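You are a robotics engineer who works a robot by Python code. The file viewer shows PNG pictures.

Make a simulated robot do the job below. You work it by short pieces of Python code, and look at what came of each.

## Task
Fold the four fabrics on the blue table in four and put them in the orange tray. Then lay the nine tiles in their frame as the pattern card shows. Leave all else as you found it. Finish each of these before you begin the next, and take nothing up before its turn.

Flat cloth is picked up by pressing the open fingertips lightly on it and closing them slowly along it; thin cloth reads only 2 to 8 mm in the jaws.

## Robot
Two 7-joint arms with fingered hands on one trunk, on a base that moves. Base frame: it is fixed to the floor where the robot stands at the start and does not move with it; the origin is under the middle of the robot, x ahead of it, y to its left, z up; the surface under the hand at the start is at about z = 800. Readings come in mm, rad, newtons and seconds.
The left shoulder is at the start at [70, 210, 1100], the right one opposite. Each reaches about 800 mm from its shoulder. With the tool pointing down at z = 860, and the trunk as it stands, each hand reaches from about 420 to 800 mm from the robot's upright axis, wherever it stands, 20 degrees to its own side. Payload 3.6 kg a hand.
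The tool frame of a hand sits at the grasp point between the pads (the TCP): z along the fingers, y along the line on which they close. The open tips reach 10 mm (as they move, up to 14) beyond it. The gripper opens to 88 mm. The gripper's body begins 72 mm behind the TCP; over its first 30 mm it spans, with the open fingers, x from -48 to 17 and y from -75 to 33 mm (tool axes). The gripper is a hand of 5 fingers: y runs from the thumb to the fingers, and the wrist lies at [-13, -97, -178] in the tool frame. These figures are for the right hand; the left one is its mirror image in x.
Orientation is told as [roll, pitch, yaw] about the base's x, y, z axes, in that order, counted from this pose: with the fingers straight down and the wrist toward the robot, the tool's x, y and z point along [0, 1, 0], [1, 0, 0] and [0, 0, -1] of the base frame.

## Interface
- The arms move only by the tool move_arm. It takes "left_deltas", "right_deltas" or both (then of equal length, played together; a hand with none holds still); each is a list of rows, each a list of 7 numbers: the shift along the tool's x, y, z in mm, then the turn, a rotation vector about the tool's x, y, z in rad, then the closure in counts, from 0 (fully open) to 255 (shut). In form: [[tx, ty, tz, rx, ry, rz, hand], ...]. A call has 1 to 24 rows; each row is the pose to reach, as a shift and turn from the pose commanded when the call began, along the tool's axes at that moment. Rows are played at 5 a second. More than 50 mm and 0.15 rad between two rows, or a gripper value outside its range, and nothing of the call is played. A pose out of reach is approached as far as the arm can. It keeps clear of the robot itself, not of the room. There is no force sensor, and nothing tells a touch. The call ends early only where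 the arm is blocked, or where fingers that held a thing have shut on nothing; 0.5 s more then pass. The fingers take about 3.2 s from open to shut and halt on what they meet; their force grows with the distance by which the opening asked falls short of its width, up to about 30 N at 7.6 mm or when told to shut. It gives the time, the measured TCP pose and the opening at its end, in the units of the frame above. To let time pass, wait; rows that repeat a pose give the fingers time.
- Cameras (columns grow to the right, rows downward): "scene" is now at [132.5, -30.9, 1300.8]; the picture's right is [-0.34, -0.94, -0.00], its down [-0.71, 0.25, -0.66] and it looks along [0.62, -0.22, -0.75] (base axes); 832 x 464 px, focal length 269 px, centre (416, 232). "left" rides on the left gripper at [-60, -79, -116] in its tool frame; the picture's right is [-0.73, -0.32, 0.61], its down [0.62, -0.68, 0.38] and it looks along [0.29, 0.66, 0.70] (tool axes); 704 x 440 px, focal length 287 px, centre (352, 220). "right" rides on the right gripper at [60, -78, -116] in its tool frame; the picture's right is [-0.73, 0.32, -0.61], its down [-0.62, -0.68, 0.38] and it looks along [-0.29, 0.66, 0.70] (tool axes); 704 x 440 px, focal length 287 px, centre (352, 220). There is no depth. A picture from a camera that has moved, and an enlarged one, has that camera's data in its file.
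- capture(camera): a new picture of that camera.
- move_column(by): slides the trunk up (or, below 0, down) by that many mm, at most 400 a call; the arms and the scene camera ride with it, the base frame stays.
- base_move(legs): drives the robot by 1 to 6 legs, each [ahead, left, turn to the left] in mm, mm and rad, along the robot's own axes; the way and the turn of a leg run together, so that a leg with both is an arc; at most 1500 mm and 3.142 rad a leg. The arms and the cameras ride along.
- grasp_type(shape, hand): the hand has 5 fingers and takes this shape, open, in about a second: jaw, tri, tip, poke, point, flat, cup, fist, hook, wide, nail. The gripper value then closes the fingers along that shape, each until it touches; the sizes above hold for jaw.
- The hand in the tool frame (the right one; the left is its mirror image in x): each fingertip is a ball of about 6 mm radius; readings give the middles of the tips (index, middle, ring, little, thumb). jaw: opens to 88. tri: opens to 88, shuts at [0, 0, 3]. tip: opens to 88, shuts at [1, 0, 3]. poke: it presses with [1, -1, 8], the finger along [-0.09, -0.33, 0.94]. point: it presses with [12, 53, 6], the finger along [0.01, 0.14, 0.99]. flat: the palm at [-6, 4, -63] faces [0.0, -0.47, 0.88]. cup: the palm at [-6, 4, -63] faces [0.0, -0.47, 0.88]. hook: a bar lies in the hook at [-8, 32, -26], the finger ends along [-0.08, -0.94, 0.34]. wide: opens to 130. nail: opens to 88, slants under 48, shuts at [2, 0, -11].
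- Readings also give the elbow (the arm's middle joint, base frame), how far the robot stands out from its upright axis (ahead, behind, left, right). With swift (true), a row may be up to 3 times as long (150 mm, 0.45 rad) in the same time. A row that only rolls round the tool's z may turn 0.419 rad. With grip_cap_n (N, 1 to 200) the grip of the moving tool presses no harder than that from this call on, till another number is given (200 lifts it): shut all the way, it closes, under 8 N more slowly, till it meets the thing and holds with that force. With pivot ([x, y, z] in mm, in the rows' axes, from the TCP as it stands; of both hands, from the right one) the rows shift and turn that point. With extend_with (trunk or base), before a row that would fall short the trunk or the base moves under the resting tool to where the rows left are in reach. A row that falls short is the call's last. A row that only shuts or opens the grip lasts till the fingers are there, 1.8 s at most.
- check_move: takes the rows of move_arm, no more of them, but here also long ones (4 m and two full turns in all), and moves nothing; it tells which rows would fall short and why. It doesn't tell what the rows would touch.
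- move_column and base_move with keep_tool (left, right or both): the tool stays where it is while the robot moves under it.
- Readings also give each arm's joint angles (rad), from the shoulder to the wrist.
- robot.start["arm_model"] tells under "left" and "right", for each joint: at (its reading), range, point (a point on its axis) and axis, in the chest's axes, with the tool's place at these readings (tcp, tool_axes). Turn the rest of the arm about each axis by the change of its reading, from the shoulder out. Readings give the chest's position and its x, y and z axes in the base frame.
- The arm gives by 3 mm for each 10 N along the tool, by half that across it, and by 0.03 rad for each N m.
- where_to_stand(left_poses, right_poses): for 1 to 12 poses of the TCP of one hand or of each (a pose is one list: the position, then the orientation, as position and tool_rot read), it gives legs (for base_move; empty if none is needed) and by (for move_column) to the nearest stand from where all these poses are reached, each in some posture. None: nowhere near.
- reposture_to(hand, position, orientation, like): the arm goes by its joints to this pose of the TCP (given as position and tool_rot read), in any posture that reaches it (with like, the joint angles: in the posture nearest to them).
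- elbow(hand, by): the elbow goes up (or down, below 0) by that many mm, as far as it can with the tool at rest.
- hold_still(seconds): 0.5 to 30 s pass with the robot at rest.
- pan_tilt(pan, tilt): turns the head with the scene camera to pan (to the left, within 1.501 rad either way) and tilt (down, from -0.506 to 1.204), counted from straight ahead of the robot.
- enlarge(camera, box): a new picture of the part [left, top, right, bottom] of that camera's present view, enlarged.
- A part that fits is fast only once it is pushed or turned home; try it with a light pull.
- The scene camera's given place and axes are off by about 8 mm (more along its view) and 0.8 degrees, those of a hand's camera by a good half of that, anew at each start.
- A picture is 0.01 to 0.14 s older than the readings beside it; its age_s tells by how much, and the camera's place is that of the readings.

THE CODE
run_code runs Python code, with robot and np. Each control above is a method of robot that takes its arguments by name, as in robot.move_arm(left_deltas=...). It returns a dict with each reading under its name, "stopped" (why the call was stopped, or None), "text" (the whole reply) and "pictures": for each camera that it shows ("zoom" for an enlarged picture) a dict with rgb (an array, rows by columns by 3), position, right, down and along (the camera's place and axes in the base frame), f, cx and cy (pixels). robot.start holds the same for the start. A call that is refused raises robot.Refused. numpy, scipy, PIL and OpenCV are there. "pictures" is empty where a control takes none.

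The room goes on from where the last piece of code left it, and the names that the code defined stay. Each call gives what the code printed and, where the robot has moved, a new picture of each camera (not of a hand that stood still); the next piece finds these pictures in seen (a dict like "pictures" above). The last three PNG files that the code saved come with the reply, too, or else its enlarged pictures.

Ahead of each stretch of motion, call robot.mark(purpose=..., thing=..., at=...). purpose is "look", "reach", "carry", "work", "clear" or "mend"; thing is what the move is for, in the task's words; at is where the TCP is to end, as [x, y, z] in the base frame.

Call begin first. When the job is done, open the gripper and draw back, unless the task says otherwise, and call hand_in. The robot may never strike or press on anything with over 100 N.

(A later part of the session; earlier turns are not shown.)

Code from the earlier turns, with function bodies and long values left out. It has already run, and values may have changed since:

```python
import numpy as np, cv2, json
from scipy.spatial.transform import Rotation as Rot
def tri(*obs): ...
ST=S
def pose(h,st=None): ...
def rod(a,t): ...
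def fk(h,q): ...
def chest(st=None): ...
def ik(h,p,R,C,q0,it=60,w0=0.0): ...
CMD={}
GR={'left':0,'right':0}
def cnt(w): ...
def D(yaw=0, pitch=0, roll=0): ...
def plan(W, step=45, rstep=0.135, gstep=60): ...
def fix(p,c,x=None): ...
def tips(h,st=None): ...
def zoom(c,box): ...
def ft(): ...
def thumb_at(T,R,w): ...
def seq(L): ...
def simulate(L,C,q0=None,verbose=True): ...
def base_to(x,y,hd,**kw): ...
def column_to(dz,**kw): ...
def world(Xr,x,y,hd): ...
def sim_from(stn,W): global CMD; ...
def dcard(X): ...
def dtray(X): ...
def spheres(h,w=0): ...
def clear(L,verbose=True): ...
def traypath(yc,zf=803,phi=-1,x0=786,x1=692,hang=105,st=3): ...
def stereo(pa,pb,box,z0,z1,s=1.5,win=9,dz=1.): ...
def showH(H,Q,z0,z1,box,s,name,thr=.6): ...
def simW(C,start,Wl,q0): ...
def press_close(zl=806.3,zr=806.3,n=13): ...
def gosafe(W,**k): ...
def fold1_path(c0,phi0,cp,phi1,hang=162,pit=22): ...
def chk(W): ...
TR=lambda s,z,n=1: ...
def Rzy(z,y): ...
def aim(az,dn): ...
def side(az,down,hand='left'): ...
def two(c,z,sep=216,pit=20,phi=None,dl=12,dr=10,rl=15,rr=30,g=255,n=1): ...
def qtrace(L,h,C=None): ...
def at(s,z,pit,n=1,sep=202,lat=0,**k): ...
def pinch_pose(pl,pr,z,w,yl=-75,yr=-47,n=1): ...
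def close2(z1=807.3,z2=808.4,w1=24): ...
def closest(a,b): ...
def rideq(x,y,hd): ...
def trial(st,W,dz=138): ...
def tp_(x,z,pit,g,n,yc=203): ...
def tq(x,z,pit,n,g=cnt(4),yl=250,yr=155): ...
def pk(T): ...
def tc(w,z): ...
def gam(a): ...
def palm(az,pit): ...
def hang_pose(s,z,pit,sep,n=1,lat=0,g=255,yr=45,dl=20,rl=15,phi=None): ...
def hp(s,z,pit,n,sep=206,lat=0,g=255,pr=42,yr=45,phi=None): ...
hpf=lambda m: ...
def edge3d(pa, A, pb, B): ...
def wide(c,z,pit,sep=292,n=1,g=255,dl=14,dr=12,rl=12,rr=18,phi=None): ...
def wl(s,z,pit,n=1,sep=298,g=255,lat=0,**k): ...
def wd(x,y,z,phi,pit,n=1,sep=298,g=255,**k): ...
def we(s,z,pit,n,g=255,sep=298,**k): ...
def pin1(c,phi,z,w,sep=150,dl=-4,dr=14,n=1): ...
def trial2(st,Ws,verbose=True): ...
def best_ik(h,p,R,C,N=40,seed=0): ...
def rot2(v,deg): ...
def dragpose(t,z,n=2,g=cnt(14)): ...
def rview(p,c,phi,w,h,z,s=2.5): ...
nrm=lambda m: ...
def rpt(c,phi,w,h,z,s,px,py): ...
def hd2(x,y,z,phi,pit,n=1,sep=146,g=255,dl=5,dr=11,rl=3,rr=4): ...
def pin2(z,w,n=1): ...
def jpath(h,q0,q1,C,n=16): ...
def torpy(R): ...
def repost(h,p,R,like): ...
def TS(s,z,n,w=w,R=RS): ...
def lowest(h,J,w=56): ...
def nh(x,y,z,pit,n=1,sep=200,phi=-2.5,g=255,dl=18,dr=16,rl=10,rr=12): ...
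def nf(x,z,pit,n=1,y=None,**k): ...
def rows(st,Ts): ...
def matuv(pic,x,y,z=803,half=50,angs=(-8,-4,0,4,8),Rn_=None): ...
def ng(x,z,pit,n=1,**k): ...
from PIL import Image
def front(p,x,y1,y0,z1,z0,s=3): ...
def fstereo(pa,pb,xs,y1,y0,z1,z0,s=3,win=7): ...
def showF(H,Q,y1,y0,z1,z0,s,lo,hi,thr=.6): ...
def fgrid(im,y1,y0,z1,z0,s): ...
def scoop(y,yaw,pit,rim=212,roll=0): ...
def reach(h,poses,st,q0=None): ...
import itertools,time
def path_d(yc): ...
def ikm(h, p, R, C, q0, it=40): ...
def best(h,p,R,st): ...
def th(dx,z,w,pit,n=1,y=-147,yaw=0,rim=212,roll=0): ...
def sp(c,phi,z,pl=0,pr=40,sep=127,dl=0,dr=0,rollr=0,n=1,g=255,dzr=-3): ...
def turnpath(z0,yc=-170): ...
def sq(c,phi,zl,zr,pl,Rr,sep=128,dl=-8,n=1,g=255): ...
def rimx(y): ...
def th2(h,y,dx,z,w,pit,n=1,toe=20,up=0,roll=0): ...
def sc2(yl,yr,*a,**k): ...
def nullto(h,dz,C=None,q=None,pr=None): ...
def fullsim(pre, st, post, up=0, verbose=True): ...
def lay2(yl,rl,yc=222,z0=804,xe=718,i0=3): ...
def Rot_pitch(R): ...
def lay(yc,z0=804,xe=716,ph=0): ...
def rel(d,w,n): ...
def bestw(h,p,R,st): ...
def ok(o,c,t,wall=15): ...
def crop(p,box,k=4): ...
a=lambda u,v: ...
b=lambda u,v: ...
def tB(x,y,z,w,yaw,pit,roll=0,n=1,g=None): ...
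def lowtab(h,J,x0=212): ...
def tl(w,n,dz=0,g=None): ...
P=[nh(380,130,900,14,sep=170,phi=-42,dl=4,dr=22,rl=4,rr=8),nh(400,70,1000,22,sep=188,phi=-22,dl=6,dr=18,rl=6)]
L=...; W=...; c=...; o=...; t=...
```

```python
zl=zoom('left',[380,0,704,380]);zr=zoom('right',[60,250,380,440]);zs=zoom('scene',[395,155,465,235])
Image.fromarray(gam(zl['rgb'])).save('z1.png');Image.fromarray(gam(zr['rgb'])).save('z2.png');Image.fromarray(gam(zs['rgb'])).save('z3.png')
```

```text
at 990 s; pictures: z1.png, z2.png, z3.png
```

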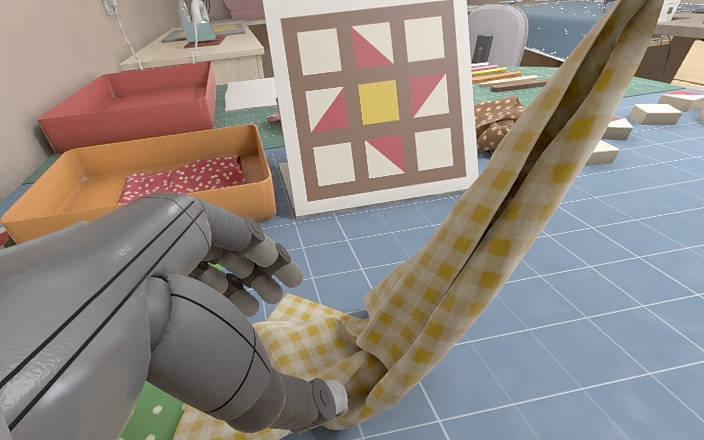

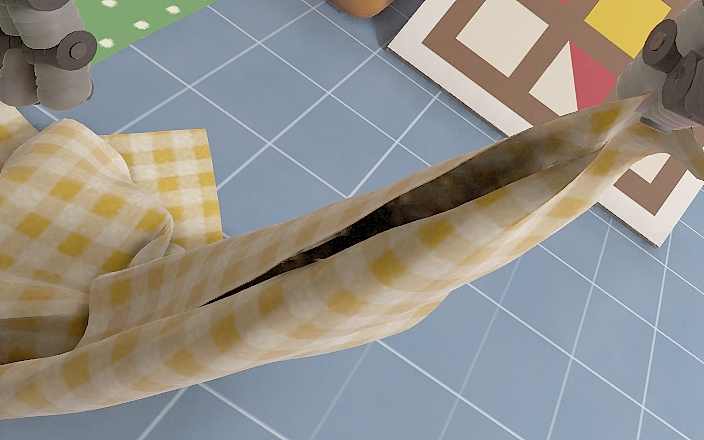

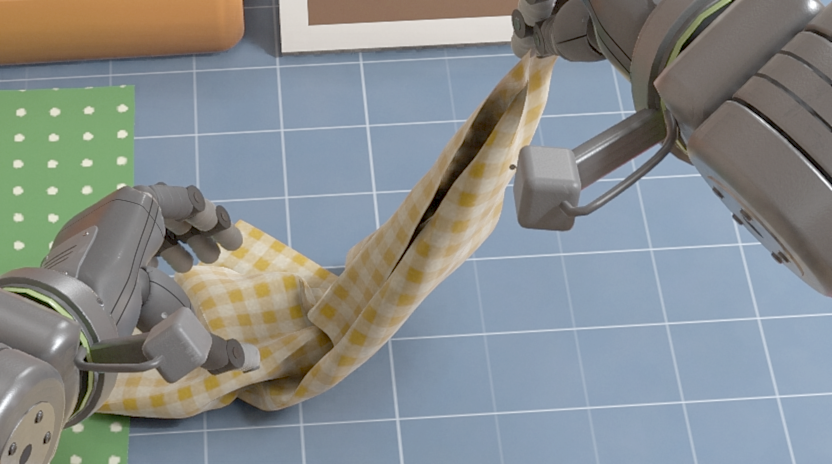

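```python
print('flap edge');E=edge3d(zr,[(600,108),(500,140),(430,182),(350,226),(280,262),(210,302)],zl,[(622,0),(583,57),(550,115),(516,180),(480,240),(450,285),(420,330),(392,368)])
print('tube side');E2=edge3d(zr,[(560,163),(450,208),(380,235),(300,267)],zl,[(645,0),(600,75),(565,125),(535,165),(510,200),(480,243)])
print('corner',tri((zl,390,368),(zs,333,346)),tri((zl,356,341),(zs,308,318),(zr,92,280)))
```

```text
flap edge
(600, 108) [ 398.  -29. 1015.] [3.3, 3.3] [622.   0.]
(500, 140) [ 382.  -10. 1006.] [0.0, 0.0] [599.  33.]
(430, 182) [382.  -3. 983.] [0.1, 0.1] [552. 111.]
(350, 226) [378.   6. 960.] [0.1, 0.1] [517. 178.]
(280, 262) [375.  15. 938.] [0.1, 0.1] [485. 232.]
(210, 302) [377.  24. 906.] [0.0, 0.0] [448. 288.]
tube side
(560, 163) [ 386.  -26. 1008.] [0.1, 0.1] [633.  21.]
(450, 208) [381. -12. 980.] [0.0, 0.0] [571. 116.]
(380, 235) [380.  -2. 959.] [0.0, 0.0] [529. 173.]
(300, 267) [379.  10. 935.] [0.0, 0.0] [488. 231.]
corner (array([369.61,  52.5 , 859.11]), [0.2, 0.2]) (array([394.33,  62.16, 852.03]), [1.7, 1.6, 0.3])
at 990 s; pictures: none, as the robot has not moved
```

```python
robot.mark(purpose='mend',thing='yellow fabric: regrip corner C alone',at=[370,-50,1100])
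W={'right':[((410,-30,1130),D(2,36,8),255),((430,-45,1225),D(0,48,8),255)],'left':[((340,190,950),D(0,14,-36),cnt(50)),((310,230,980),D(-5,20,-34),cnt(50))]}
L=plan(W);o=simulate(L,chest());c=clear(L);t=chk(W);print(t)
if ok(o,c,t):
    r=gosafe(W,quiet=True)
    base_to(-245,-75,-3)
    print(pose('left')[0],pose('right')[0])
    zs=zoom('scene',[380,60,560,260]);Image.fromarray(gam(zs['rgb'])).save('z1.png')
```

```text
right err 0.0 margin 0.42 wall 502 q [ 0.65  0.45 -0.57  2.02  0.01 -0.97  0.75] elbow end [  49. -240. 1109.]
left err 0.0 margin 0.46 wall -81 q [-0.11  0.76 -0.33  2.05  0.53 -0.48  0.75] elbow end [ -60.  517. 1088.]
{'right': {'card': 305, 'tray': 320, 'wall': 463}, 'left': {'card': 262, 'tray': 236, 'wall': 88}, 'hands': 138}
every row is in reach
at 990 s; pictures: scene
```

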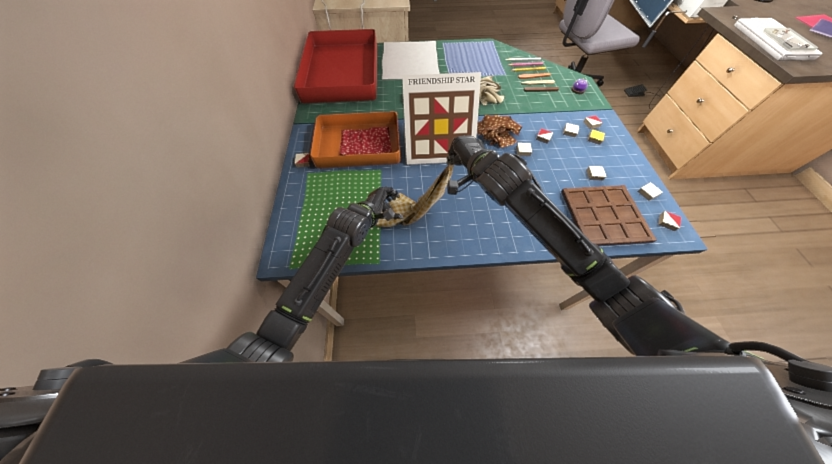

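```python
W={'right':[((410,-30,1130),D(2,36,8),255),((430,-45,1225),D(0,48,8),255)],'left':[((370,100,925),D(5,10,-34),cnt(50)),((365,100,945),D(5,14,-30),cnt(50))]}
L=plan(W);o=simulate(L,chest());c=clear(L);t=chk(W);print(t)
if ok(o,c,t):
    r=gosafe(W,quiet=True)
    base_to(-245,-75,-3)
    print(pose('left')[0],pose('right')[0])
    zs=zoom('scene',[380,60,560,260]);Image.fromarray(gam(zs['rgb'])).save('z1.png')
```

```text
right err 0.0 margin 0.42 wall 502 q [ 0.65  0.45 -0.57  2.02  0.01 -0.97  0.75] elbow end [  49. -240. 1109.]
left err 0.0 margin 0.57 wall 79 q [ 0.13  0.16 -0.46  1.78 -0.02 -0.83  0.87] elbow end [ -15.  346. 1020.]
{'right': {'card': 305, 'tray': 320, 'wall': 463}, 'left': {'card': 242, 'tray': 224, 'wall': 231}, 'hands': 115}
every row is in reach
["left joints allow a turn about the tool's z of: [5.76, -0.524]", "right joints allow a turn about the tool's z of: [0.873, -1.047]"]
base [-246.5, -78.5, -0.045] stands [640.0, 270.0, 330.0, 400.0] None
[291.9 -57.5 945.2] [ 365.2 -199.2 1224.9]
at 995 s; pictures: scene, right, left, z1.png
```

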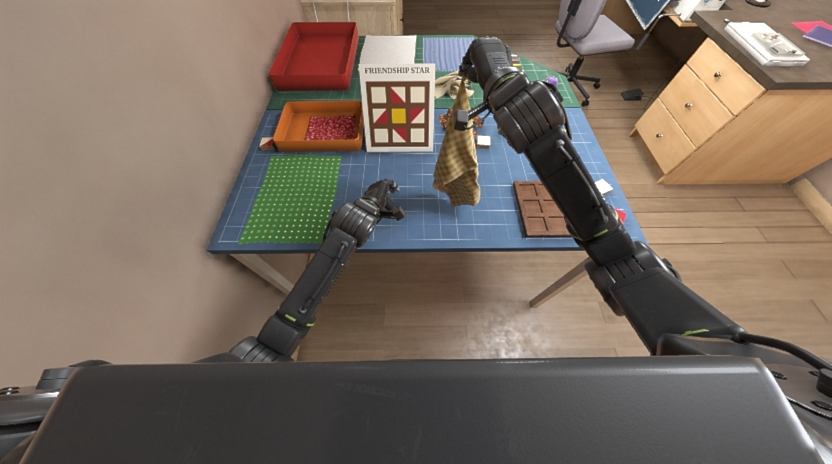

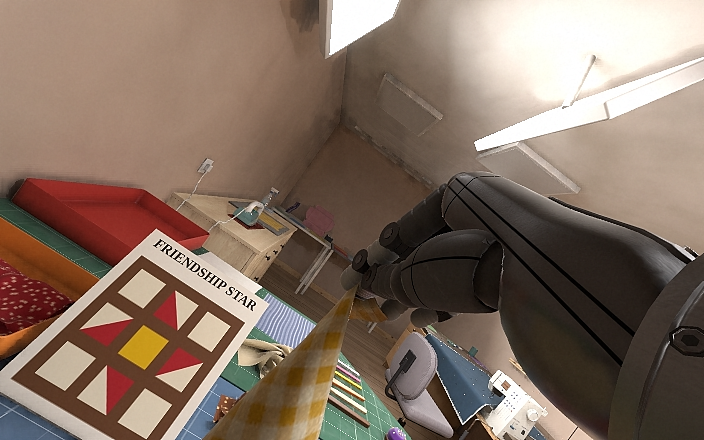

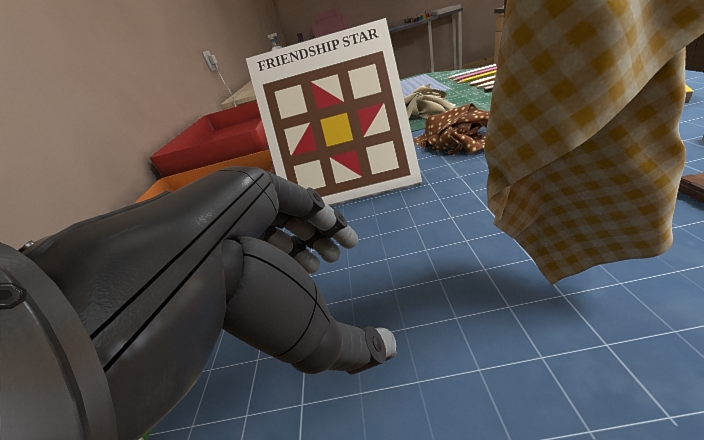

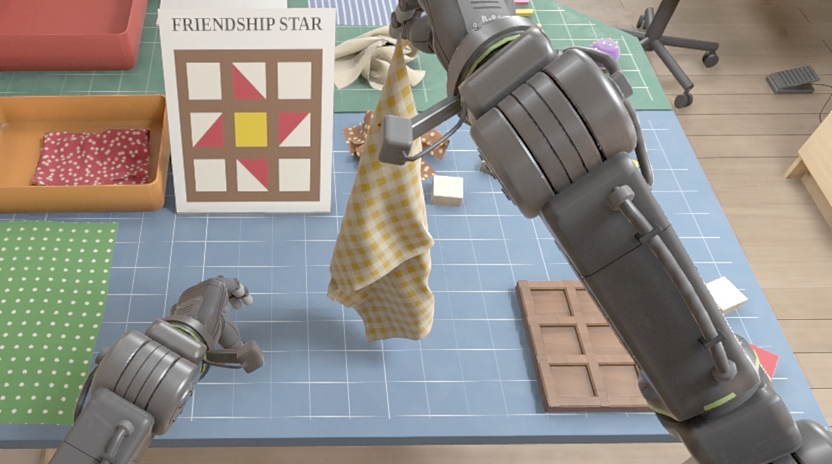

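```python
zs=zoom('scene',[420,130,500,215]);Image.fromarray(gam(zs['rgb'])).save('z1.png')
zl=zoom('left',[470,0,704,300]);Image.fromarray(gam(zl['rgb'])).save('z2.png')
```

```text
at 999 s; pictures: z1.png, z2.png
```

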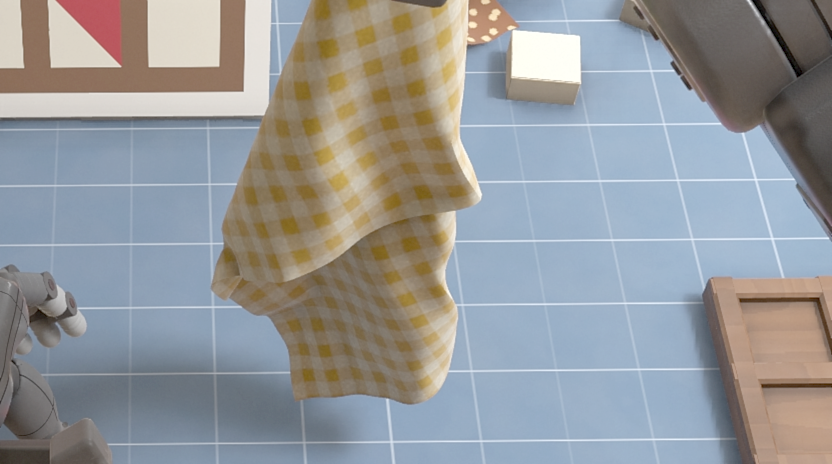

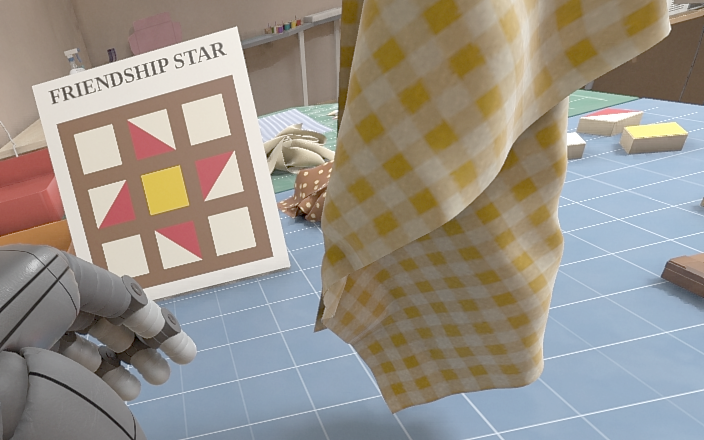

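```python
print('flap bottom');E=edge3d(zl,[(668,32),(620,68),(568,97),(515,143),(470,207),(400,248),(345,275)],zs,[(482,200),(465,208),(420,215),(380,228),(340,257),(290,280),(255,283),(238,275)])
print('lowest',tri((zl,393,413),(zs,294,399)),'left',tri((zl,316,331),(zs,212,290)))
print('right bound');E=edge3d(zl,[(567,110),(562,250),(543,370)],zs,[(455,215),(445,275),(457,320),(445,375),(425,402)])
```

```text
flap bottom
(668, 32) [ 317. -224. 1022.] [0.0, 0.0] [440. 212.]
(620, 68) [ 324. -219. 1013.] [0.0, 0.0] [425. 214.]
(568, 97) [ 321. -201. 1010.] [0.0, 0.0] [384. 227.]
(515, 143) [ 300. -168. 1009.] [0.0, 0.0] [316. 268.]
(470, 207) [ 374. -215.  951.] [0.0, 0.0] [384. 227.]
(400, 248) [ 328. -153.  967.] [0.0, 0.0] [272. 282.]
(345, 275) [ 350. -140.  947.] [0.1, 0.1] [240. 276.]
lowest (array([ 365.36, -177.51,  820.39]), [0.5, 0.5]) left (array([ 380.82, -132.39,  896.37]), [3.4, 3.4])
right bound
(567, 110) [ 350. -237.  991.] [5.8, 5.8] [455. 215.]
(562, 250) [ 351. -248.  928.] [0.2, 0.2] [449. 289.]
(543, 370) [ 344. -251.  853.] [0.0, 0.0] [435. 388.]
at 999 s; pictures: none, as the robot has not moved
```

```python
RS=side(-25,30,'left')
W={'right':[((460,-185,1190),D(5,42,8),255),((440,-180,1120),D(5,38,8),255),((340,-175,1070),D(6,40,8),255),((240,-170,1055),D(8,44,8),255)],
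   'left':[((250,-20,930),D(15,14,-40),cnt(50)),((200,-20,910),D(35,10,-50),cnt(50)),((165,-50,890),RS,cnt(50)),((150,-70,880),RS,cnt(50))]}
L=plan(W);o=simulate(L,chest());c=clear(L);t=chk(W);print(t,lowtab('left',L['left']))
if ok(o,c,t):
    r=gosafe(W,step=30)
    zs=zoom('scene',[400,150,520,270]);Image.fromarray(gam(zs['rgb'])).save('z1.png')
```

```text
right err 0.0 margin 0.31 wall 660 q [ 0.03  0.48 -0.59  2.2  -0.39 -0.69  0.88] elbow end [-161. -416. 1041.]
left err 0.0 margin 0.03 wall 237 q [-0.51 -0.36 -0.37  1.67 -1.73 -0.62  2.69] elbow end [-288.   20. 1059.]
{'right': {'card': 290, 'tray': 404, 'wall': 620}, 'left': {'card': 332, 'tray': 336, 'wall': 374}, 'hands': 73}
every row is in reach 884
["left joints allow a turn about the tool's z of: [5.411, -0.349]", "right joints allow a turn about the tool's z of: [0.873, -1.92]"]
 right p=[ 239.5 -169.1 1055.3] err=[-0.5  0.9  0.3] rerr=[-0.    0.21 -0.02] w=0.0 elb=[-162.0, -413.0, 1038.0] q=[ 0.02  0.46 -0.58  2.2  -0.38 -0.69  0.85]
 left p=[149.9 -70.6 880.6] err=[-0.1 -0.6  0.6] rerr=[ 0.11 -0.1   0.2 ] w=49.9 elb=[-243.0, 110.0, 1021.0] q=[-0.31 -0.02 -0.7   1.68 -1.38 -1.02  2.69]
 t 1007.8 chest [-246.8, -77.6, 1319.2] stands [510.0, 270.0, 270.0, 410.0] stopped: None
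at 1008 s; pictures: scene, right, left, z1.png
```

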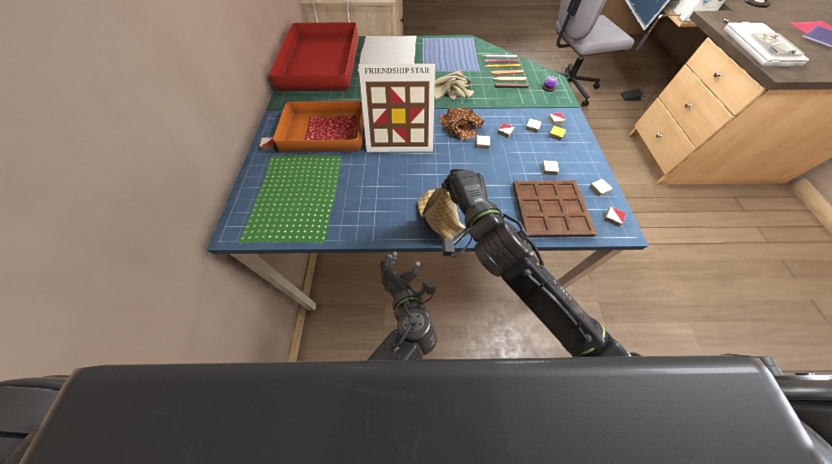

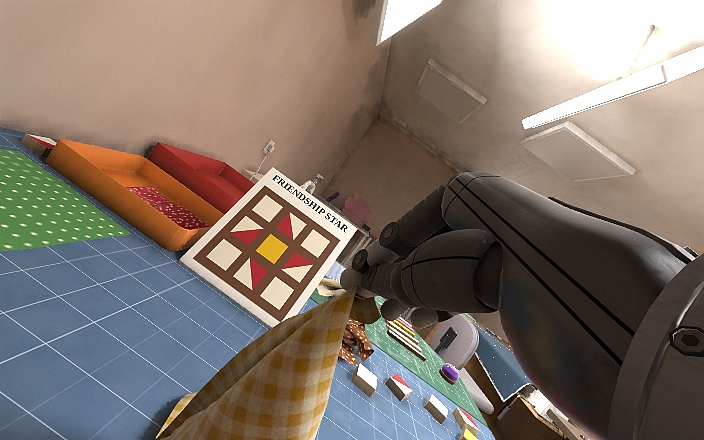

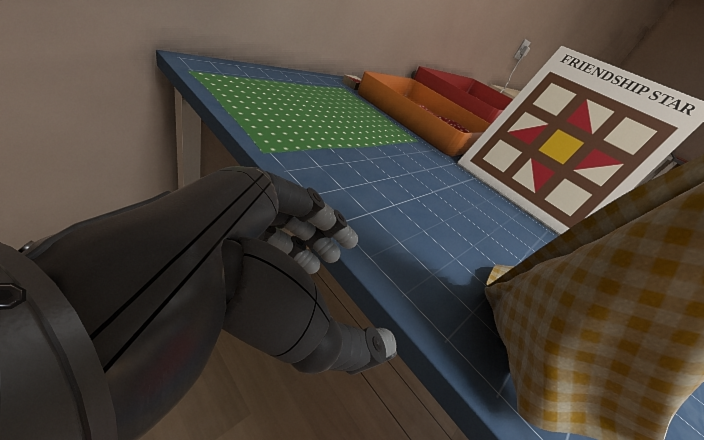

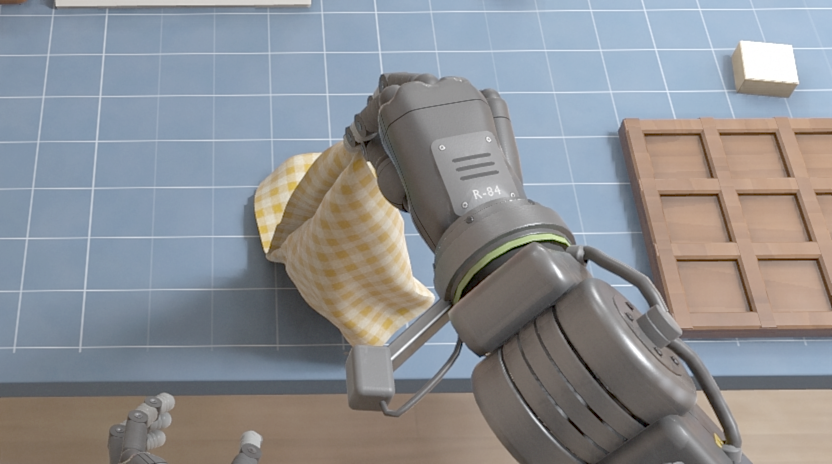

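```python
RS=side(-15,25,'left')
W={'right':[((225,-115,1062),D(-16,46,6),255)],'left':[((120,-95,870),RS,cnt(56))]}
L=plan(W);o=simulate(L,chest());c=clear(L);t=chk(W);print(t)
if ok(o,c,t):
    r=gosafe(W,step=20)
    zs=zoom('scene',[390,170,490,280]);Image.fromarray(gam(zs['rgb'])).save('z1.png')
```

```text
right err 0.0 margin 0.31 wall 526 q [-0.12 -0.09 -0.69  2.06 -1.18 -0.93  0.96] elbow end [-199. -243. 1015.]
left err 4.7 margin 0.03 wall 343 q [-0.29 -0.13 -0.79  1.47 -1.57 -1.25  2.97] elbow end [-239.   74. 1025.]
{'right': {'card': 438, 'tray': 482, 'wall': 507}, 'left': {'card': 459, 'tray': 482, 'wall': 508}, 'hands': 61}
every row is in reach
["left joints allow a turn about the tool's z of: [3.84, 0.0]", "right joints allow a turn about the tool's z of: [0.349, -4.538]"]
 right p=[ 224.8 -113.8 1062.8] err=[-0.2  1.2  0.8] rerr=[-0.3   0.12  0.04] w=0.0 elb=[-164.0, -285.0, 1012.0] q=[ 0.01  0.05 -0.82  2.06 -1.13 -1.11  1.06]
 left p=[119.4 -95.4 869.9] err=[-0.6 -0.4 -0.1] rerr=[-0.05  0.03  0.1 ] w=58.6 elb=[-226.0, 84.0, 1020.0] q=[-0.25 -0.09 -0.87  1.46 -1.51 -1.32  3.  ]
 t 1010.2 chest [-246.9, -77.3, 1319.5] stands [490.0, 270.0, 270.0, 280.0] stopped: None
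at 1010 s; pictures: scene, right, left, z1.png
```

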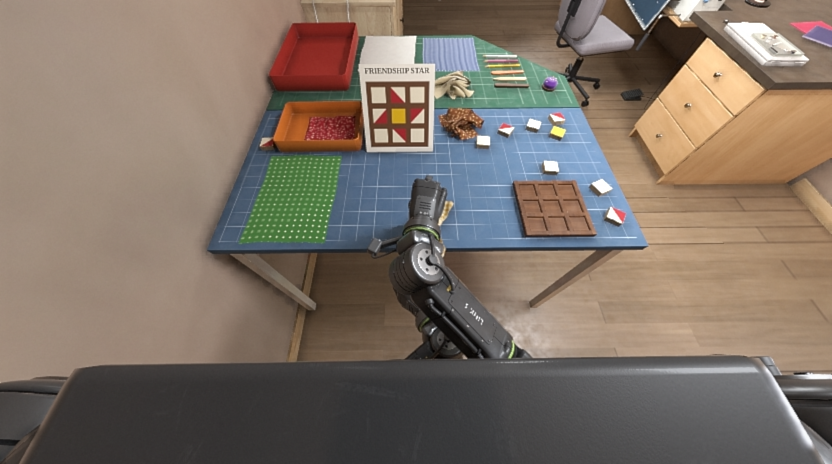

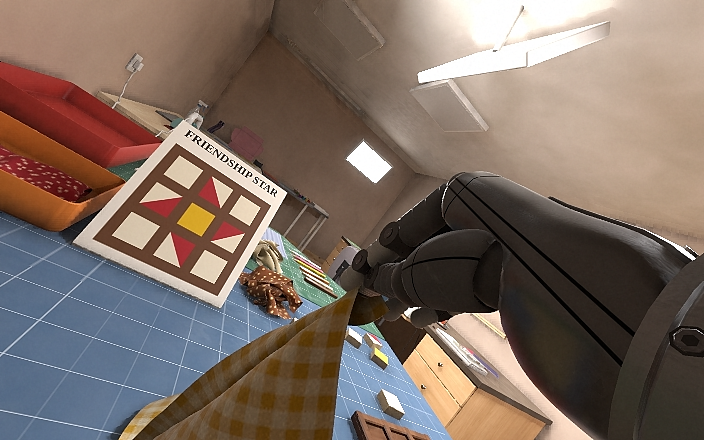

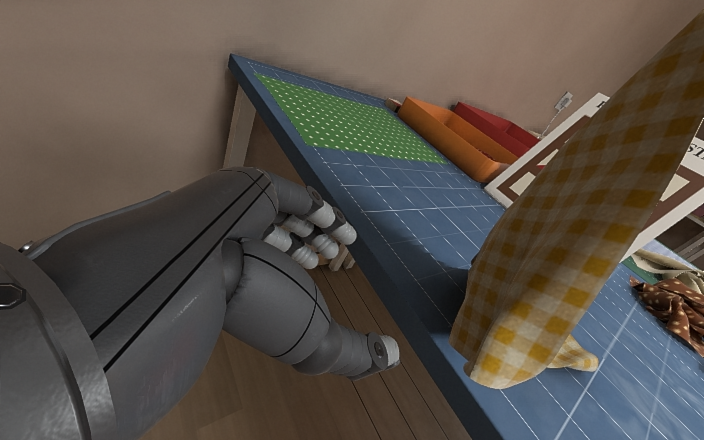

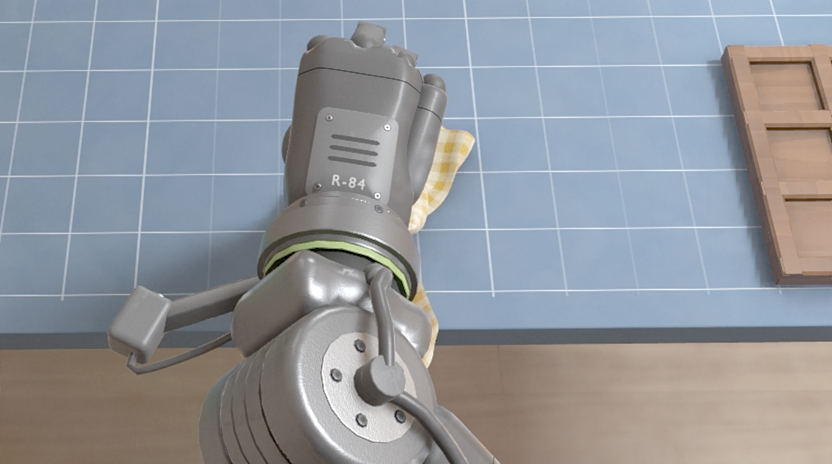

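```python
zs=zoom('scene',[425,225,465,270]);Image.fromarray(gam(zs['rgb'])).save('z1.png')
zl=zoom('left',[420,200,704,420]);Image.fromarray(gam(zl['rgb'])).save('z2.png')
print(zl['position'],zs['position'])
zr=fix(robot.capture(camera='right')['pictures']['right'],'right');print(zr['position'])
```

```text
[  23.61 -149.1   976.84] [-129.94  -81.01 1506.78]
[ 102.13  -19.   1089.2 ]
at 1015 s; pictures: z1.png, z2.png
```

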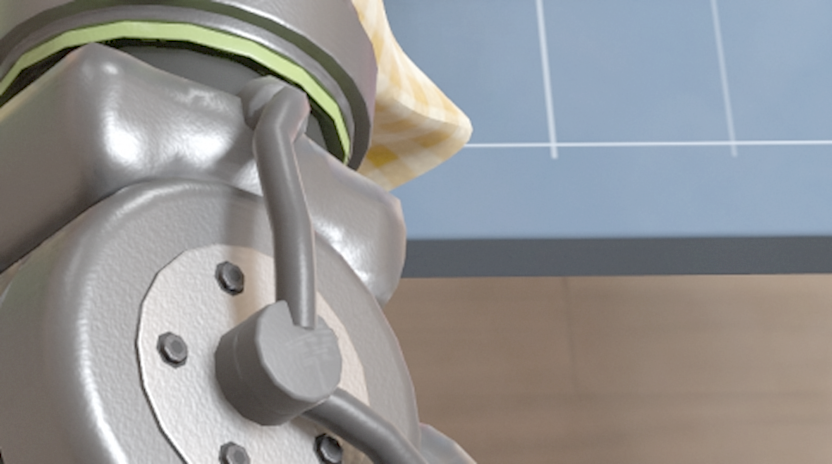

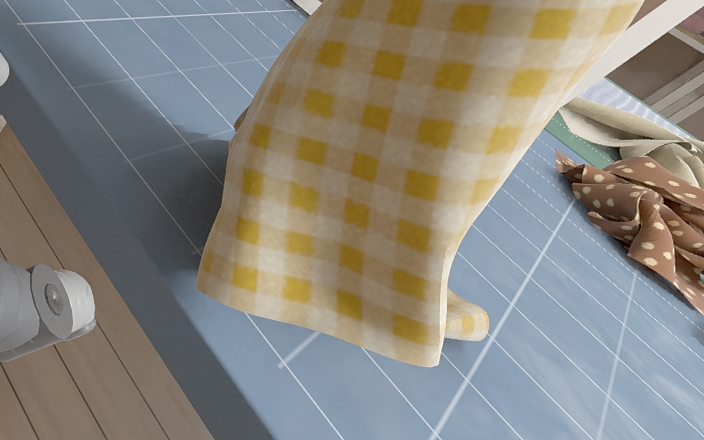

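```python
Cc,e=tri((zs,471,128),(zl,440,366));print(Cc,e)
def findway(h,target,vias,C=None,want=1):
    out=[]
    for v in vias:
        L=plan({h:list(v)+[target]});o=simulate(L,C or chest(),verbose=False)[h]
        if o['err']<2 and o['q'][5]*want>0 and abs(o['q'][4])<1.8: out.append((len(L[h]),round(float(o['margin']),2),round(o['wall']),o['q'].round(1).tolist(),v))
    return sorted(out,key=lambda a:a[0])
T=(thumb_at([Cc[0]-45,Cc[1]+20,Cc[2]-20],D(5,80),50),D(5,80),cnt(50))
st=(*ST['robot x, y, heading'][:2],-2.6,220);print(best('left',*T[:2],st),best('left',*T[:2],(*st[:3],150)),best('left',*T[:2],(st[0],-150,-2.6,150)))
```

```text
[ 212.13 -193.57  871.23] [0.5, 0.5]
(-157, array([ 0.15, -0.38, -0.54,  0.27,  0.49,  1.39, -0.63])) (0.11, array([-0.12, -0.29, -0.69,  1.04,  0.53,  1.28, -0.9 ])) (0.24, array([-0.22, -0.11, -0.65,  1.3 ,  0.57,  1.17, -0.86]))
at 1015 s; pictures: none, as the robot has not moved
```

```python
st=(-255,-175,-3,145)
print(best('right',*pose('right'),st),best('left',*T[:2],st))
robot.mark(purpose='reach',thing='yellow fabric, corner C',at=[205,-175,880])
base_to(-255,-175,-3,keep_tool='right')
column_to(145,keep_tool='right')
print(pose('left')[0],ST['left_joint angles'],ST['right_joint angles'])
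zs=zoom('scene',[360,160,470,270]);Image.fromarray(gam(zs['rgb'])).save('z1.png')
```

```text
(0.13, array([ 0.17, -0.26, -0.96,  1.91, -1.2 , -1.29,  0.92])) (0.29, array([-0.24, -0.06, -0.62,  1.38,  0.59,  1.12, -0.85]))
base [-251.1, -136.5, -0.048] stands [500.0, 270.0, 270.0, 270.0] None
chest [-251.8, -136.6, 1305.8] None
[ 114.1 -156.3  856.3] [-0.246, -0.086, -0.866, 1.461, -1.511, -1.319, 2.997] [0.065, -0.129, -0.894, 1.911, -1.227, -1.159, 1.052]
at 1018 s; pictures: scene, left, z1.png
```

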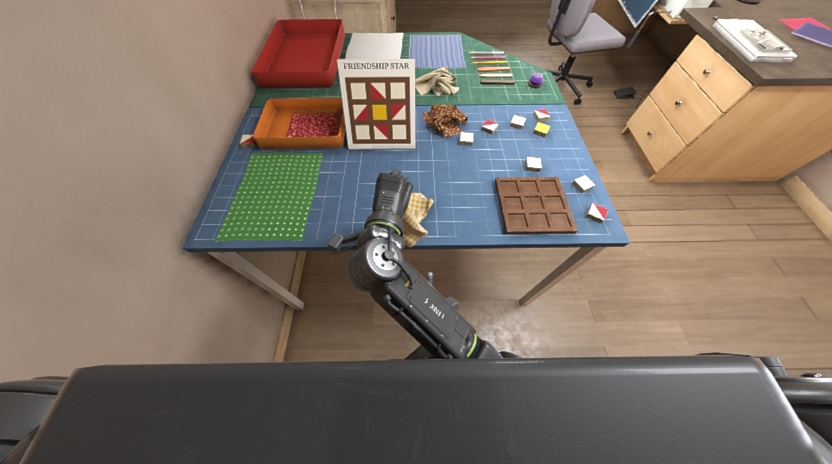

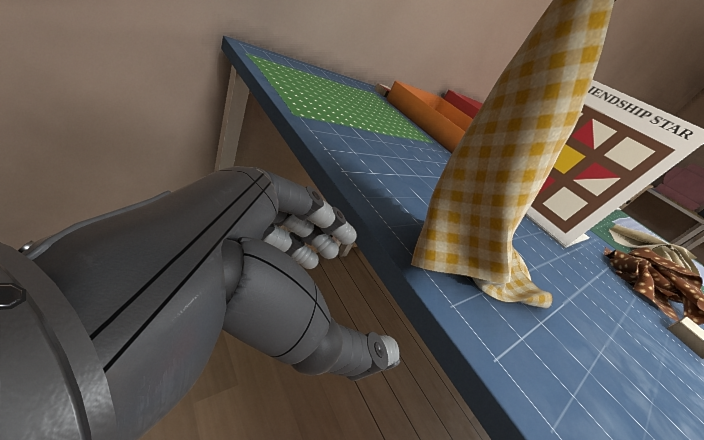

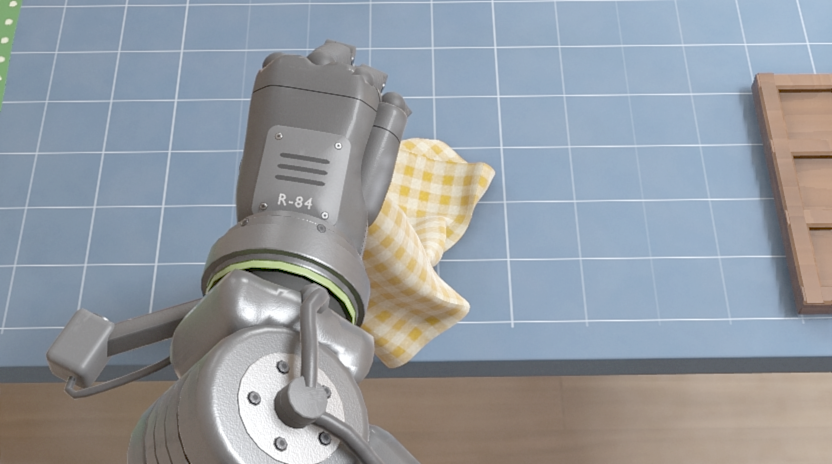

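```python
pL=fix(robot.capture(camera='left')['pictures']['left'],'left')
print(tri((zs,392,367),(pL,412,265)),tri((zs,469,310),(pL,507,287)))
st=(-251,-136.5,-2.7,206)
for d in ([0,0,0],[0,20,40],[20,30,60],[30,40,80]):
    c_=Cc+np.array(d)
    print(d,[(yw,p,best('left',thumb_at(c_+[12,20,-22],D(yw,p),50),D(yw,p),st)[0]) for yw in (0,15) for p in (70,85)],best('right',pose('right')[0]+d,D(-16,46,6),st)[0])
```

```text
(array([ 199.41, -143.61,  829.69]), [0.8, 0.8]) (array([ 219.5 , -195.97,  864.02]), [2.0, 2.0])
[0, 0, 0] [(0, 70, 0.31), (0, 85, -43), (15, 70, 0.1), (15, 85, -106)] 0.25
[0, 20, 40] [(0, 70, 0.4), (0, 85, 0.18), (15, 70, 0.22), (15, 85, -13)] 0.19
[20, 30, 60] [(0, 70, 0.44), (0, 85, 0.26), (15, 70, 0.26), (15, 85, 0.09)] 0.15
[30, 40, 80] [(0, 70, 0.47), (0, 85, 0.33), (15, 70, 0.3), (15, 85, 0.15)] 0.11
at 1022 s; pictures: none, as the robot has not moved
```

```python
robot.mark(purpose='mend',thing='yellow fabric: corner C over the rim',at=[310,-305,885])
W={'right':[((195,-125,1030),D(-8,46,6),255),((190,-140,985),D(-2,44,6),255),((230,-210,965),D(6,38,8),255),((280,-275,920),D(10,32,10),255),((308,-305,885),D(12,30,10),255)]}
L=plan(W);o=simulate(L,chest());c=clear({'right':L['right'],'left':[(*CMD['left'],GR['left'])]*len(L['right'])});t=chk(W);print(t)
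```

```text
right err 0.0 margin 0.31 wall 543 q [ 0.37  0.65 -0.86  1.53 -0.17 -0.27  1.12] elbow end [ -93. -521. 1073.]
{'right': {'card': 324, 'tray': 486, 'wall': 520}, 'left': {'card': 483, 'tray': 536, 'wall': 593}, 'hands': 10}
every row is in reach
at 1022 s; pictures: scene
```

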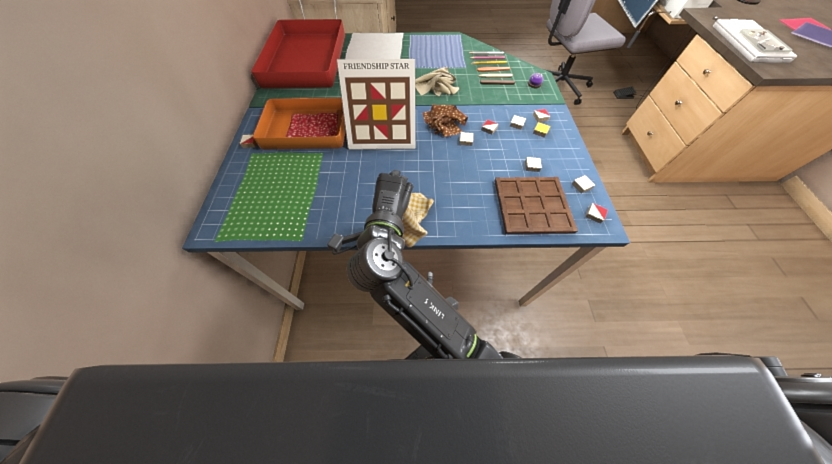

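```python
TLf=((135,-110,840),D(-15,68,0),cnt(60))
vias=[[((150,-60,850),D(y1,p1,r1),cnt(56))] for y1 in (40,20,0,-20) for p1 in (0,20,35) for r1 in (-50,-30,-10)]
vias+=[[((140,-70,850),D(40,5,-45),cnt(56)),((150,-60,840),D(y1,p1,r1),cnt(56))] for y1 in (0,-20,-35) for p1 in (10,25) for r1 in (-25,-5)]
fw=findway('left',TLf,vias)
for a in fw[:6]: print(a[:4],[(v[0],np.round(Rot_pitch(v[1]))) for v in a[4]])
```

```text
(24, 0.03, 168, [-0.4, -0.4, 0.2, 1.3, -0.7, 1.0, 0.2]) [((140, -70, 850), np.float64(35.0)), ((150, -60, 840), np.float64(5.0))]
(26, 0.03, 146, [-0.4, -0.4, 0.1, 1.3, -0.6, 1.0, 0.2]) [((140, -70, 850), np.float64(35.0)), ((150, -60, 840), np.float64(-7.0))]
at 1022 s; pictures: none, as the robot has not moved
```

```python
RS2=side(-25,30,'left')
W['left']=[((115,-90,850),RS2,cnt(56)),((115,-50,850),RS2,cnt(56)),(None,None,None),(None,None,None),(None,None,None)]
L=plan(W);o=simulate(L,chest());c=clear(L);t=chk(W);print(t)
if ok(o,c,t):
    r=gosafe(W,step=22)
    zs=zoom('scene',[380,170,510,280]);Image.fromarray(gam(zs['rgb'])).save('z1.png')
```

```text
right err 0.0 margin 0.31 wall 543 q [ 0.37  0.65 -0.86  1.53 -0.17 -0.27  1.12] elbow end [ -93. -521. 1073.]
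left err 0.0 margin 0.10 wall 303 q [-0.36  0.28 -0.75  1.81 -1.27 -1.08  2.83] elbow end [-255.  140. 1016.]
{'right': {'card': 324, 'tray': 486, 'wall': 520}, 'left': {'card': 480, 'tray': 500, 'wall': 480}, 'hands': 27}
every row is in reach
["left joints allow a turn about the tool's z of: [4.538, -2.094]", "right joints allow a turn about the tool's z of: [1.745, -5.236]"]
 right p=[ 308.9 -305.2  884.6] err=[ 0.9 -0.2 -0.4] rerr=[-0.2   0.33  0.04] w=0.0 elb=[-92.0, -524.0, 1073.0] q=[ 0.37  0.65 -0.87  1.54 -0.2  -0.27  1.16]
 left p=[115.3 -50.8 850. ] err=[ 0.3 -0.8  0. ] rerr=[-0.13  0.01  0.06] w=58.8 elb=[-257.0, 139.0, 1018.0] q=[-0.36  0.28 -0.74  1.81 -1.27 -1.08  2.83]
 t 1026.1 chest [-251.2, -137.7, 1305.9] stands [600.0, 270.0, 340.0, 460.0] stopped: None
at 1026 s; pictures: scene, right, left, z1.png
```

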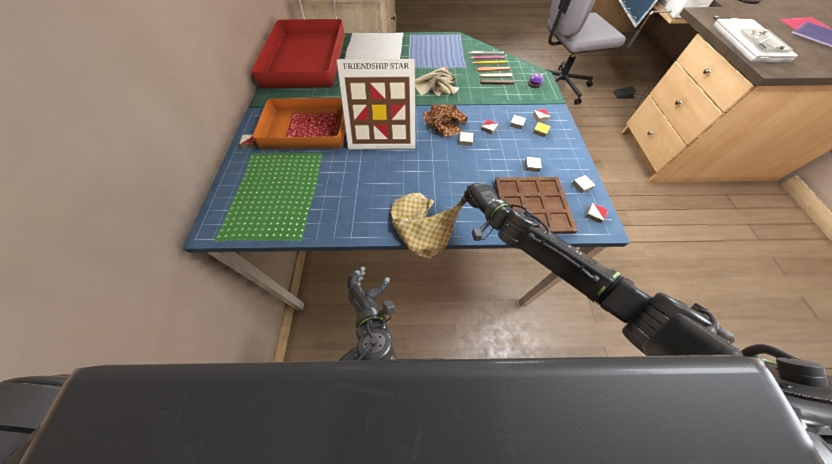

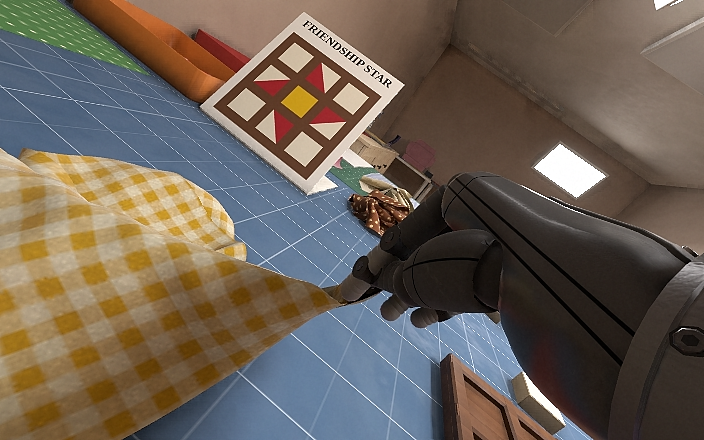

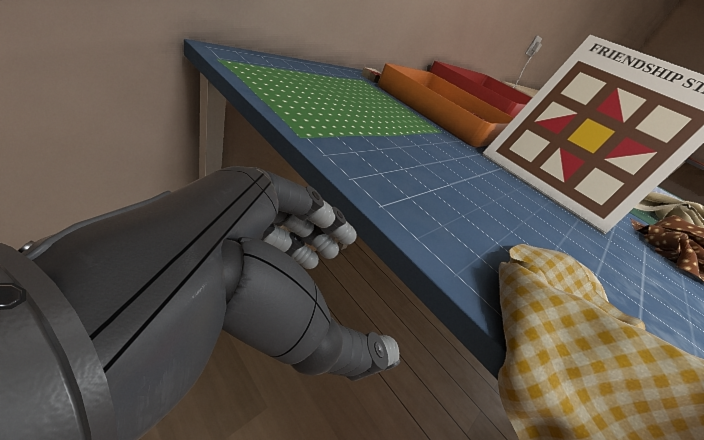

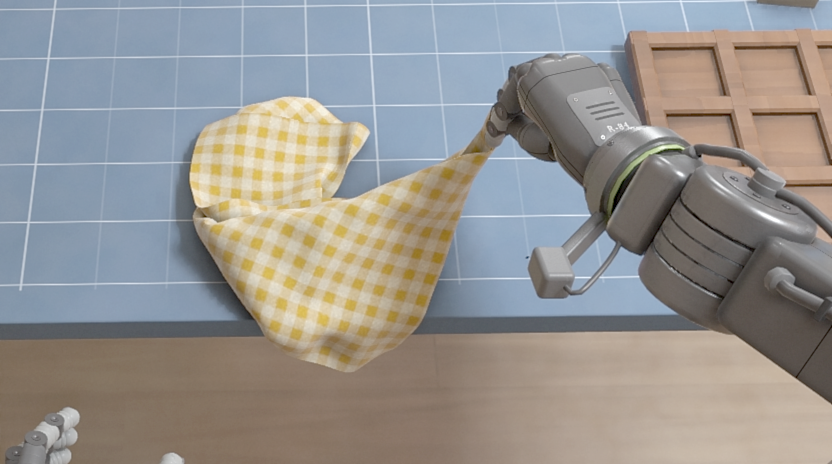

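```python
C=chest();Tp=(np.array([135,-150,905.]),D(0,80))
q,e,pts=ikm('left',*Tp,C,[-0.2,0.15,-0.3,1.3,0,1.0,0]);J=jpath('left',np.array(ST['left_joint angles']),q,C)
print(q.round(2),round(e,1),'lowest over table',lowtab('left',J),np.array([j[0] for j in J])[::2].round().tolist());clear({'left':J,'right':[(*CMD['right'],255)]*len(J)})
```

```text
[-0.27 -0.1  -0.58  1.23  0.42  1.2  -0.67] 0.0 lowest over table 999 [[114.0, -49.0, 850.0], [96.0, -116.0, 799.0], [73.0, -177.0, 780.0], [58.0, -226.0, 789.0], [60.0, -257.0, 816.0], [79.0, -262.0, 852.0], [108.0, -238.0, 884.0], [131.0, -185.0, 903.0]]
{'left': {'card': 477, 'tray': 501, 'wall': 479}, 'right': {'card': 324, 'tray': 486, 'wall': 769}, 'hands': 55}
at 1026 s; pictures: none, as the robot has not moved
```

```python
robot.mark(purpose='reach',thing='yellow fabric, corner C',at=[190,-180,806])
try:
    repost('left',*Tp,q)
    column_to(70,keep_tool='right')
    print(tips('left').round())
    zl=zoom('left',[300,120,704,400]);Image.fromarray(gam(zl['rgb'])).save('z1.png')
    zs=zoom('scene',[390,185,470,250]);Image.fromarray(gam(zs['rgb'])).save('z2.png')
except robot.Refused as e: print(e)
```

```text
it found no way there; nothing moved
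at 1026 s; pictures: scene
```

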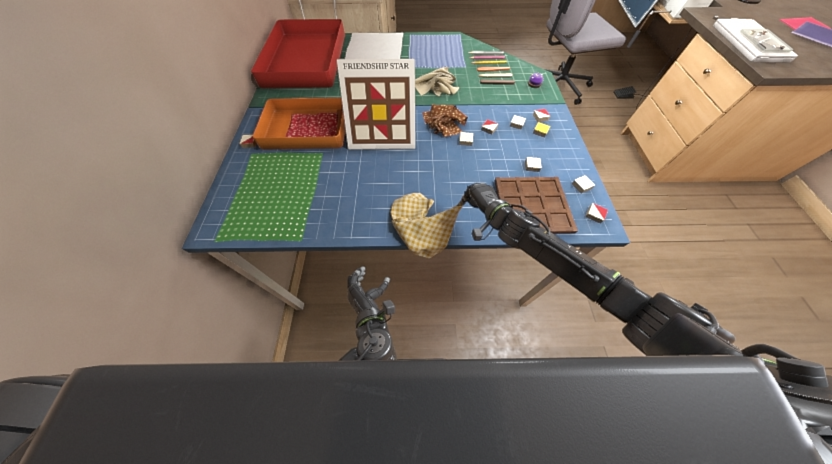

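```python
def untwist(h,target,N=250,seed=0,box=25,C=None):
    rng=np.random.default_rng(seed);p0,Ra=CMD[h];p1,Rb=target[:2];C=C or chest();q0=np.array(ST[h+'_joint angles']);out=[]
    def run(v):
        L=plan({h:[v,target]});o=simulate(L,C,verbose=False)[h];return L,o,(o['err']<2 and abs(o['q'][4])<1.5 and abs(o['q'][6])<1.7)
    for k in range(N):
        pv=(p0+p1)/2+rng.uniform(-box,box,3)
        # hand nearly along the forearm
        Rm=Ra@Rot.from_rotvec(Rot.from_matrix(Ra.T@Rb).as_rotvec()*rng.uniform(.2,.8)).as_matrix()
        q,e,pts=ik(h,pv,Rm,C,q0,it=30);q[5]=rng.uniform(-.1,.4)*np.sign(-q0[5]);q[4]+=rng.uniform(-.6,.6);Rv=C[1]@fk(h,q)[1]
        Rv=Rv@rod([0,0,1],rng.uniform(-.5,.5));v=(pv,Rv,target[2])
        L,o,good=run(v)
        if good and o['margin']>.08:
            rob=sum(run((pv,Rv@Rot.from_rotvec(rng.normal(0,.04,3)).as_matrix(),target[2]))[2] for _ in range(3))
            out.append((len(L[h]),-rob,round(float(o['margin']),2),round(o['wall']),o['q'].round(1).tolist(),v))
    return sorted(out,key=lambda a:(a[1],a[0]))
t0=time.time();U=untwist('left',(*Tp,cnt(60)),N=120);print(time.time()-t0)
for a in U[:6]: print(a[:5],a[5][0].round())
```

```text
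5.044905424118042
at 1026 s; pictures: none, as the robot has not moved
```

```python
q0=np.array(ST['left_joint angles']);C=chest()
for q6,dq7,dq5 in [(0.3,-1.0,0),(0.6,-1.5,0),(0.6,-1.5,.5),(0.5,-2,.3),(0.8,-2.2,.8)]:
    qv=q0.copy();qv[5]=q6;qv[6]+=dq7;qv[4]+=dq5
    J1=jpath('left',q0,qv,C,8)[1:];J2=jpath('left',qv,q,C,10)[1:]
    L={'left':J1+J2};o=simulate(L,C,verbose=False)['left']
    print(q6,dq7,dq5,round(o['err']),o['q'].round(1),np.array([j[0] for j in J1+J2])[::2].round().astype(int).tolist())
```

```text
0.3 -1.0 0 0 [-0.1  0.1 -1.   1.2 -2.2 -1.4  2.2] [[114, -90, 849], [92, -165, 855], [47, -224, 871], [-12, -260, 892], [-5, -276, 901], [27, -275, 922], [77, -247, 936], [123, -188, 924]]
0.6 -1.5 0 0 [-0.1  0.1 -1.   1.2 -2.2 -1.4  2.2] [[112, -98, 848], [79, -185, 856], [18, -244, 877], [-56, -271, 905], [-28, -281, 926], [19, -272, 947], [75, -239, 952], [122, -183, 929]]
0.6 -1.5 0.5 0 [-0.1  0.1 -1.   1.2 -2.2 -1.4  2.2] [[108, -99, 840], [72, -189, 849], [20, -247, 894], [-33, -266, 960], [3, -265, 963], [47, -250, 962], [92, -220, 951], [126, -175, 925]]
0.5 -2 0.3 0 [-0.1  0.1 -1.   1.2 -2.2 -1.4  2.2] [[109, -96, 841], [77, -177, 842], [32, -234, 869], [-16, -264, 918], [9, -269, 931], [48, -258, 944], [91, -227, 944], [126, -178, 924]]
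0.8 -2.2 0.8 0 [-0.1  0.1 -1.   1.2 -2.3 -1.4  2.2] [[104, -106, 834], [59, -202, 847], [13, -253, 912], [-17, -250, 1004], [25, -241, 995], [67, -223, 980], [103, -197, 957], [128, -166, 925]]
at 1026 s; pictures: none, as the robot has not moved
```

```python
for tp,yw,pt in [((140,-120,815),-20,55),((140,-100,830),-25,50),((140,-120,800),-20,60),((140,-80,850),-25,40),((140,-140,810),-10,60),((140,-100,810),-25,65)]:
    Tp=(np.array(tp,float),D(yw,pt));q,e,pts=ikm('left',*Tp,C,[-0.2,0.15,-0.3,1.3,0,1.0,0]);J=jpath('left',q0,q,C);X=np.array([j[0] for j in J])
    print(tp,yw,pt,q.round(1),round(e),'sink',round(min(850,tp[2])-X[:,2].min()),'xmax',X[:,0].max().round(),'ymin',X[:,1].min().round())
```

```text
(140, -120, 815) -20 55 [-0.3  0.2 -0.6  1.4  0.6  0.6 -0.5] 0 sink 57 xmax 140.0 ymin -195.0
(140, -100, 830) -25 50 [-0.4  0.2 -0.5  1.6  0.4  0.4 -0.3] 0 sink 62 xmax 140.0 ymin -153.0
(140, -120, 800) -20 60 [-0.2  0.2 -0.7  1.2  0.5  0.8 -0.4] 0 sink 53 xmax 140.0 ymin -203.0
(140, -80, 850) -25 40 [-0.4  0.2 -0.3  1.8  0.   0.  -0. ] 0 sink 58 xmax 140.0 ymin -107.0
(140, -140, 810) -10 60 [-0.2  0.1 -0.7  1.2  0.7  0.9 -0.7] 0 sink 54 xmax 140.0 ymin -241.0
(140, -100, 810) -25 65 [-0.2  0.2 -0.6  1.2  0.4  0.9 -0.2] 0 sink 65 xmax 140.0 ymin -184.0
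at 1026 s; pictures: none, as the robot has not moved
```

```python
cand=[]
for z in (785,800,815):
  for y in (-110,-140):
    for yw in (-15,-5):
      for pt in (40,50):
        Tp=(np.array([140,y,z],float),D(yw,pt));q,e,pts=ikm('left',*Tp,C,[-0.2,0.15,-0.3,1.3,0,1.0,0]);X=np.array([j[0] for j in jpath('left',q0,q,C)])
        if e<1: cand.append((round(min(850,z)-X[:,2].min()),z,y,yw,pt,q))
cand.sort(key=lambda a:a[0])
for a in cand[:8]: print(a[:5],a[5].round(1))
```

```text
(19, 785, -140, -5, 40) [-0.2  0.1 -0.7  1.4  1.4  0.7 -1.2]
(21, 785, -110, -5, 40) [-0.3  0.1 -0.7  1.4  1.3  0.7 -1.2]
(29, 785, -110, -5, 50) [-0.2  0.1 -0.7  1.3  1.   0.8 -0.8]
(29, 785, -140, -15, 40) [-0.3  0.1 -0.6  1.4  1.   0.4 -1. ]
(29, 785, -140, -5, 50) [-0.2  0.1 -0.7  1.2  1.   0.9 -0.9]
(29, 800, -140, -5, 40) [-0.2  0.1 -0.7  1.5  1.4  0.7 -1.3]
(30, 785, -110, -15, 40) [-0.4  0.  -0.4  1.5  0.8  0.3 -0.8]
(30, 800, -110, -5, 40) [-0.3  0.1 -0.7  1.5  1.4  0.6 -1.3]
at 1026 s; pictures: none, as the robot has not moved
```

```python
a=[c_ for c_ in cand if c_[1:5]==(785,-140,-5,50)][0]
try:
    repost('left',np.array([140,-140,785.]),D(-5,50),a[5])
    column_to(70,keep_tool='both')
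    print(tips('left').round(),ST['left_joint angles'],ST['right_joint angles'])
    zl=zoom('left',[300,120,704,400]);Image.fromarray(gam(zl['rgb'])).save('z1.png')
    zs=zoom('scene',[390,185,470,250]);Image.fromarray(gam(zs['rgb'])).save('z2.png')
except robot.Refused as e: print(e)
```

```text
left [ 140. -140.  785.] [-0.206, 0.04, -0.716, 1.204, 0.977, 0.853, -0.867] None
chest [-251.6, -138.0, 1170.2] None
[[ 164. -149.  809.]
 [ 165. -134.  809.]
 [ 164. -119.  812.]
 [ 159. -106.  818.]
 [ 119. -139.  756.]] [-0.49, -0.04, -0.541, 1.855, 1.164, 0.473, -1.4] [0.644, 0.89, -1.016, 1.922, 0.129, -0.579, 1.129]
at 1032 s; pictures: scene, left, z1.png, z2.png
```

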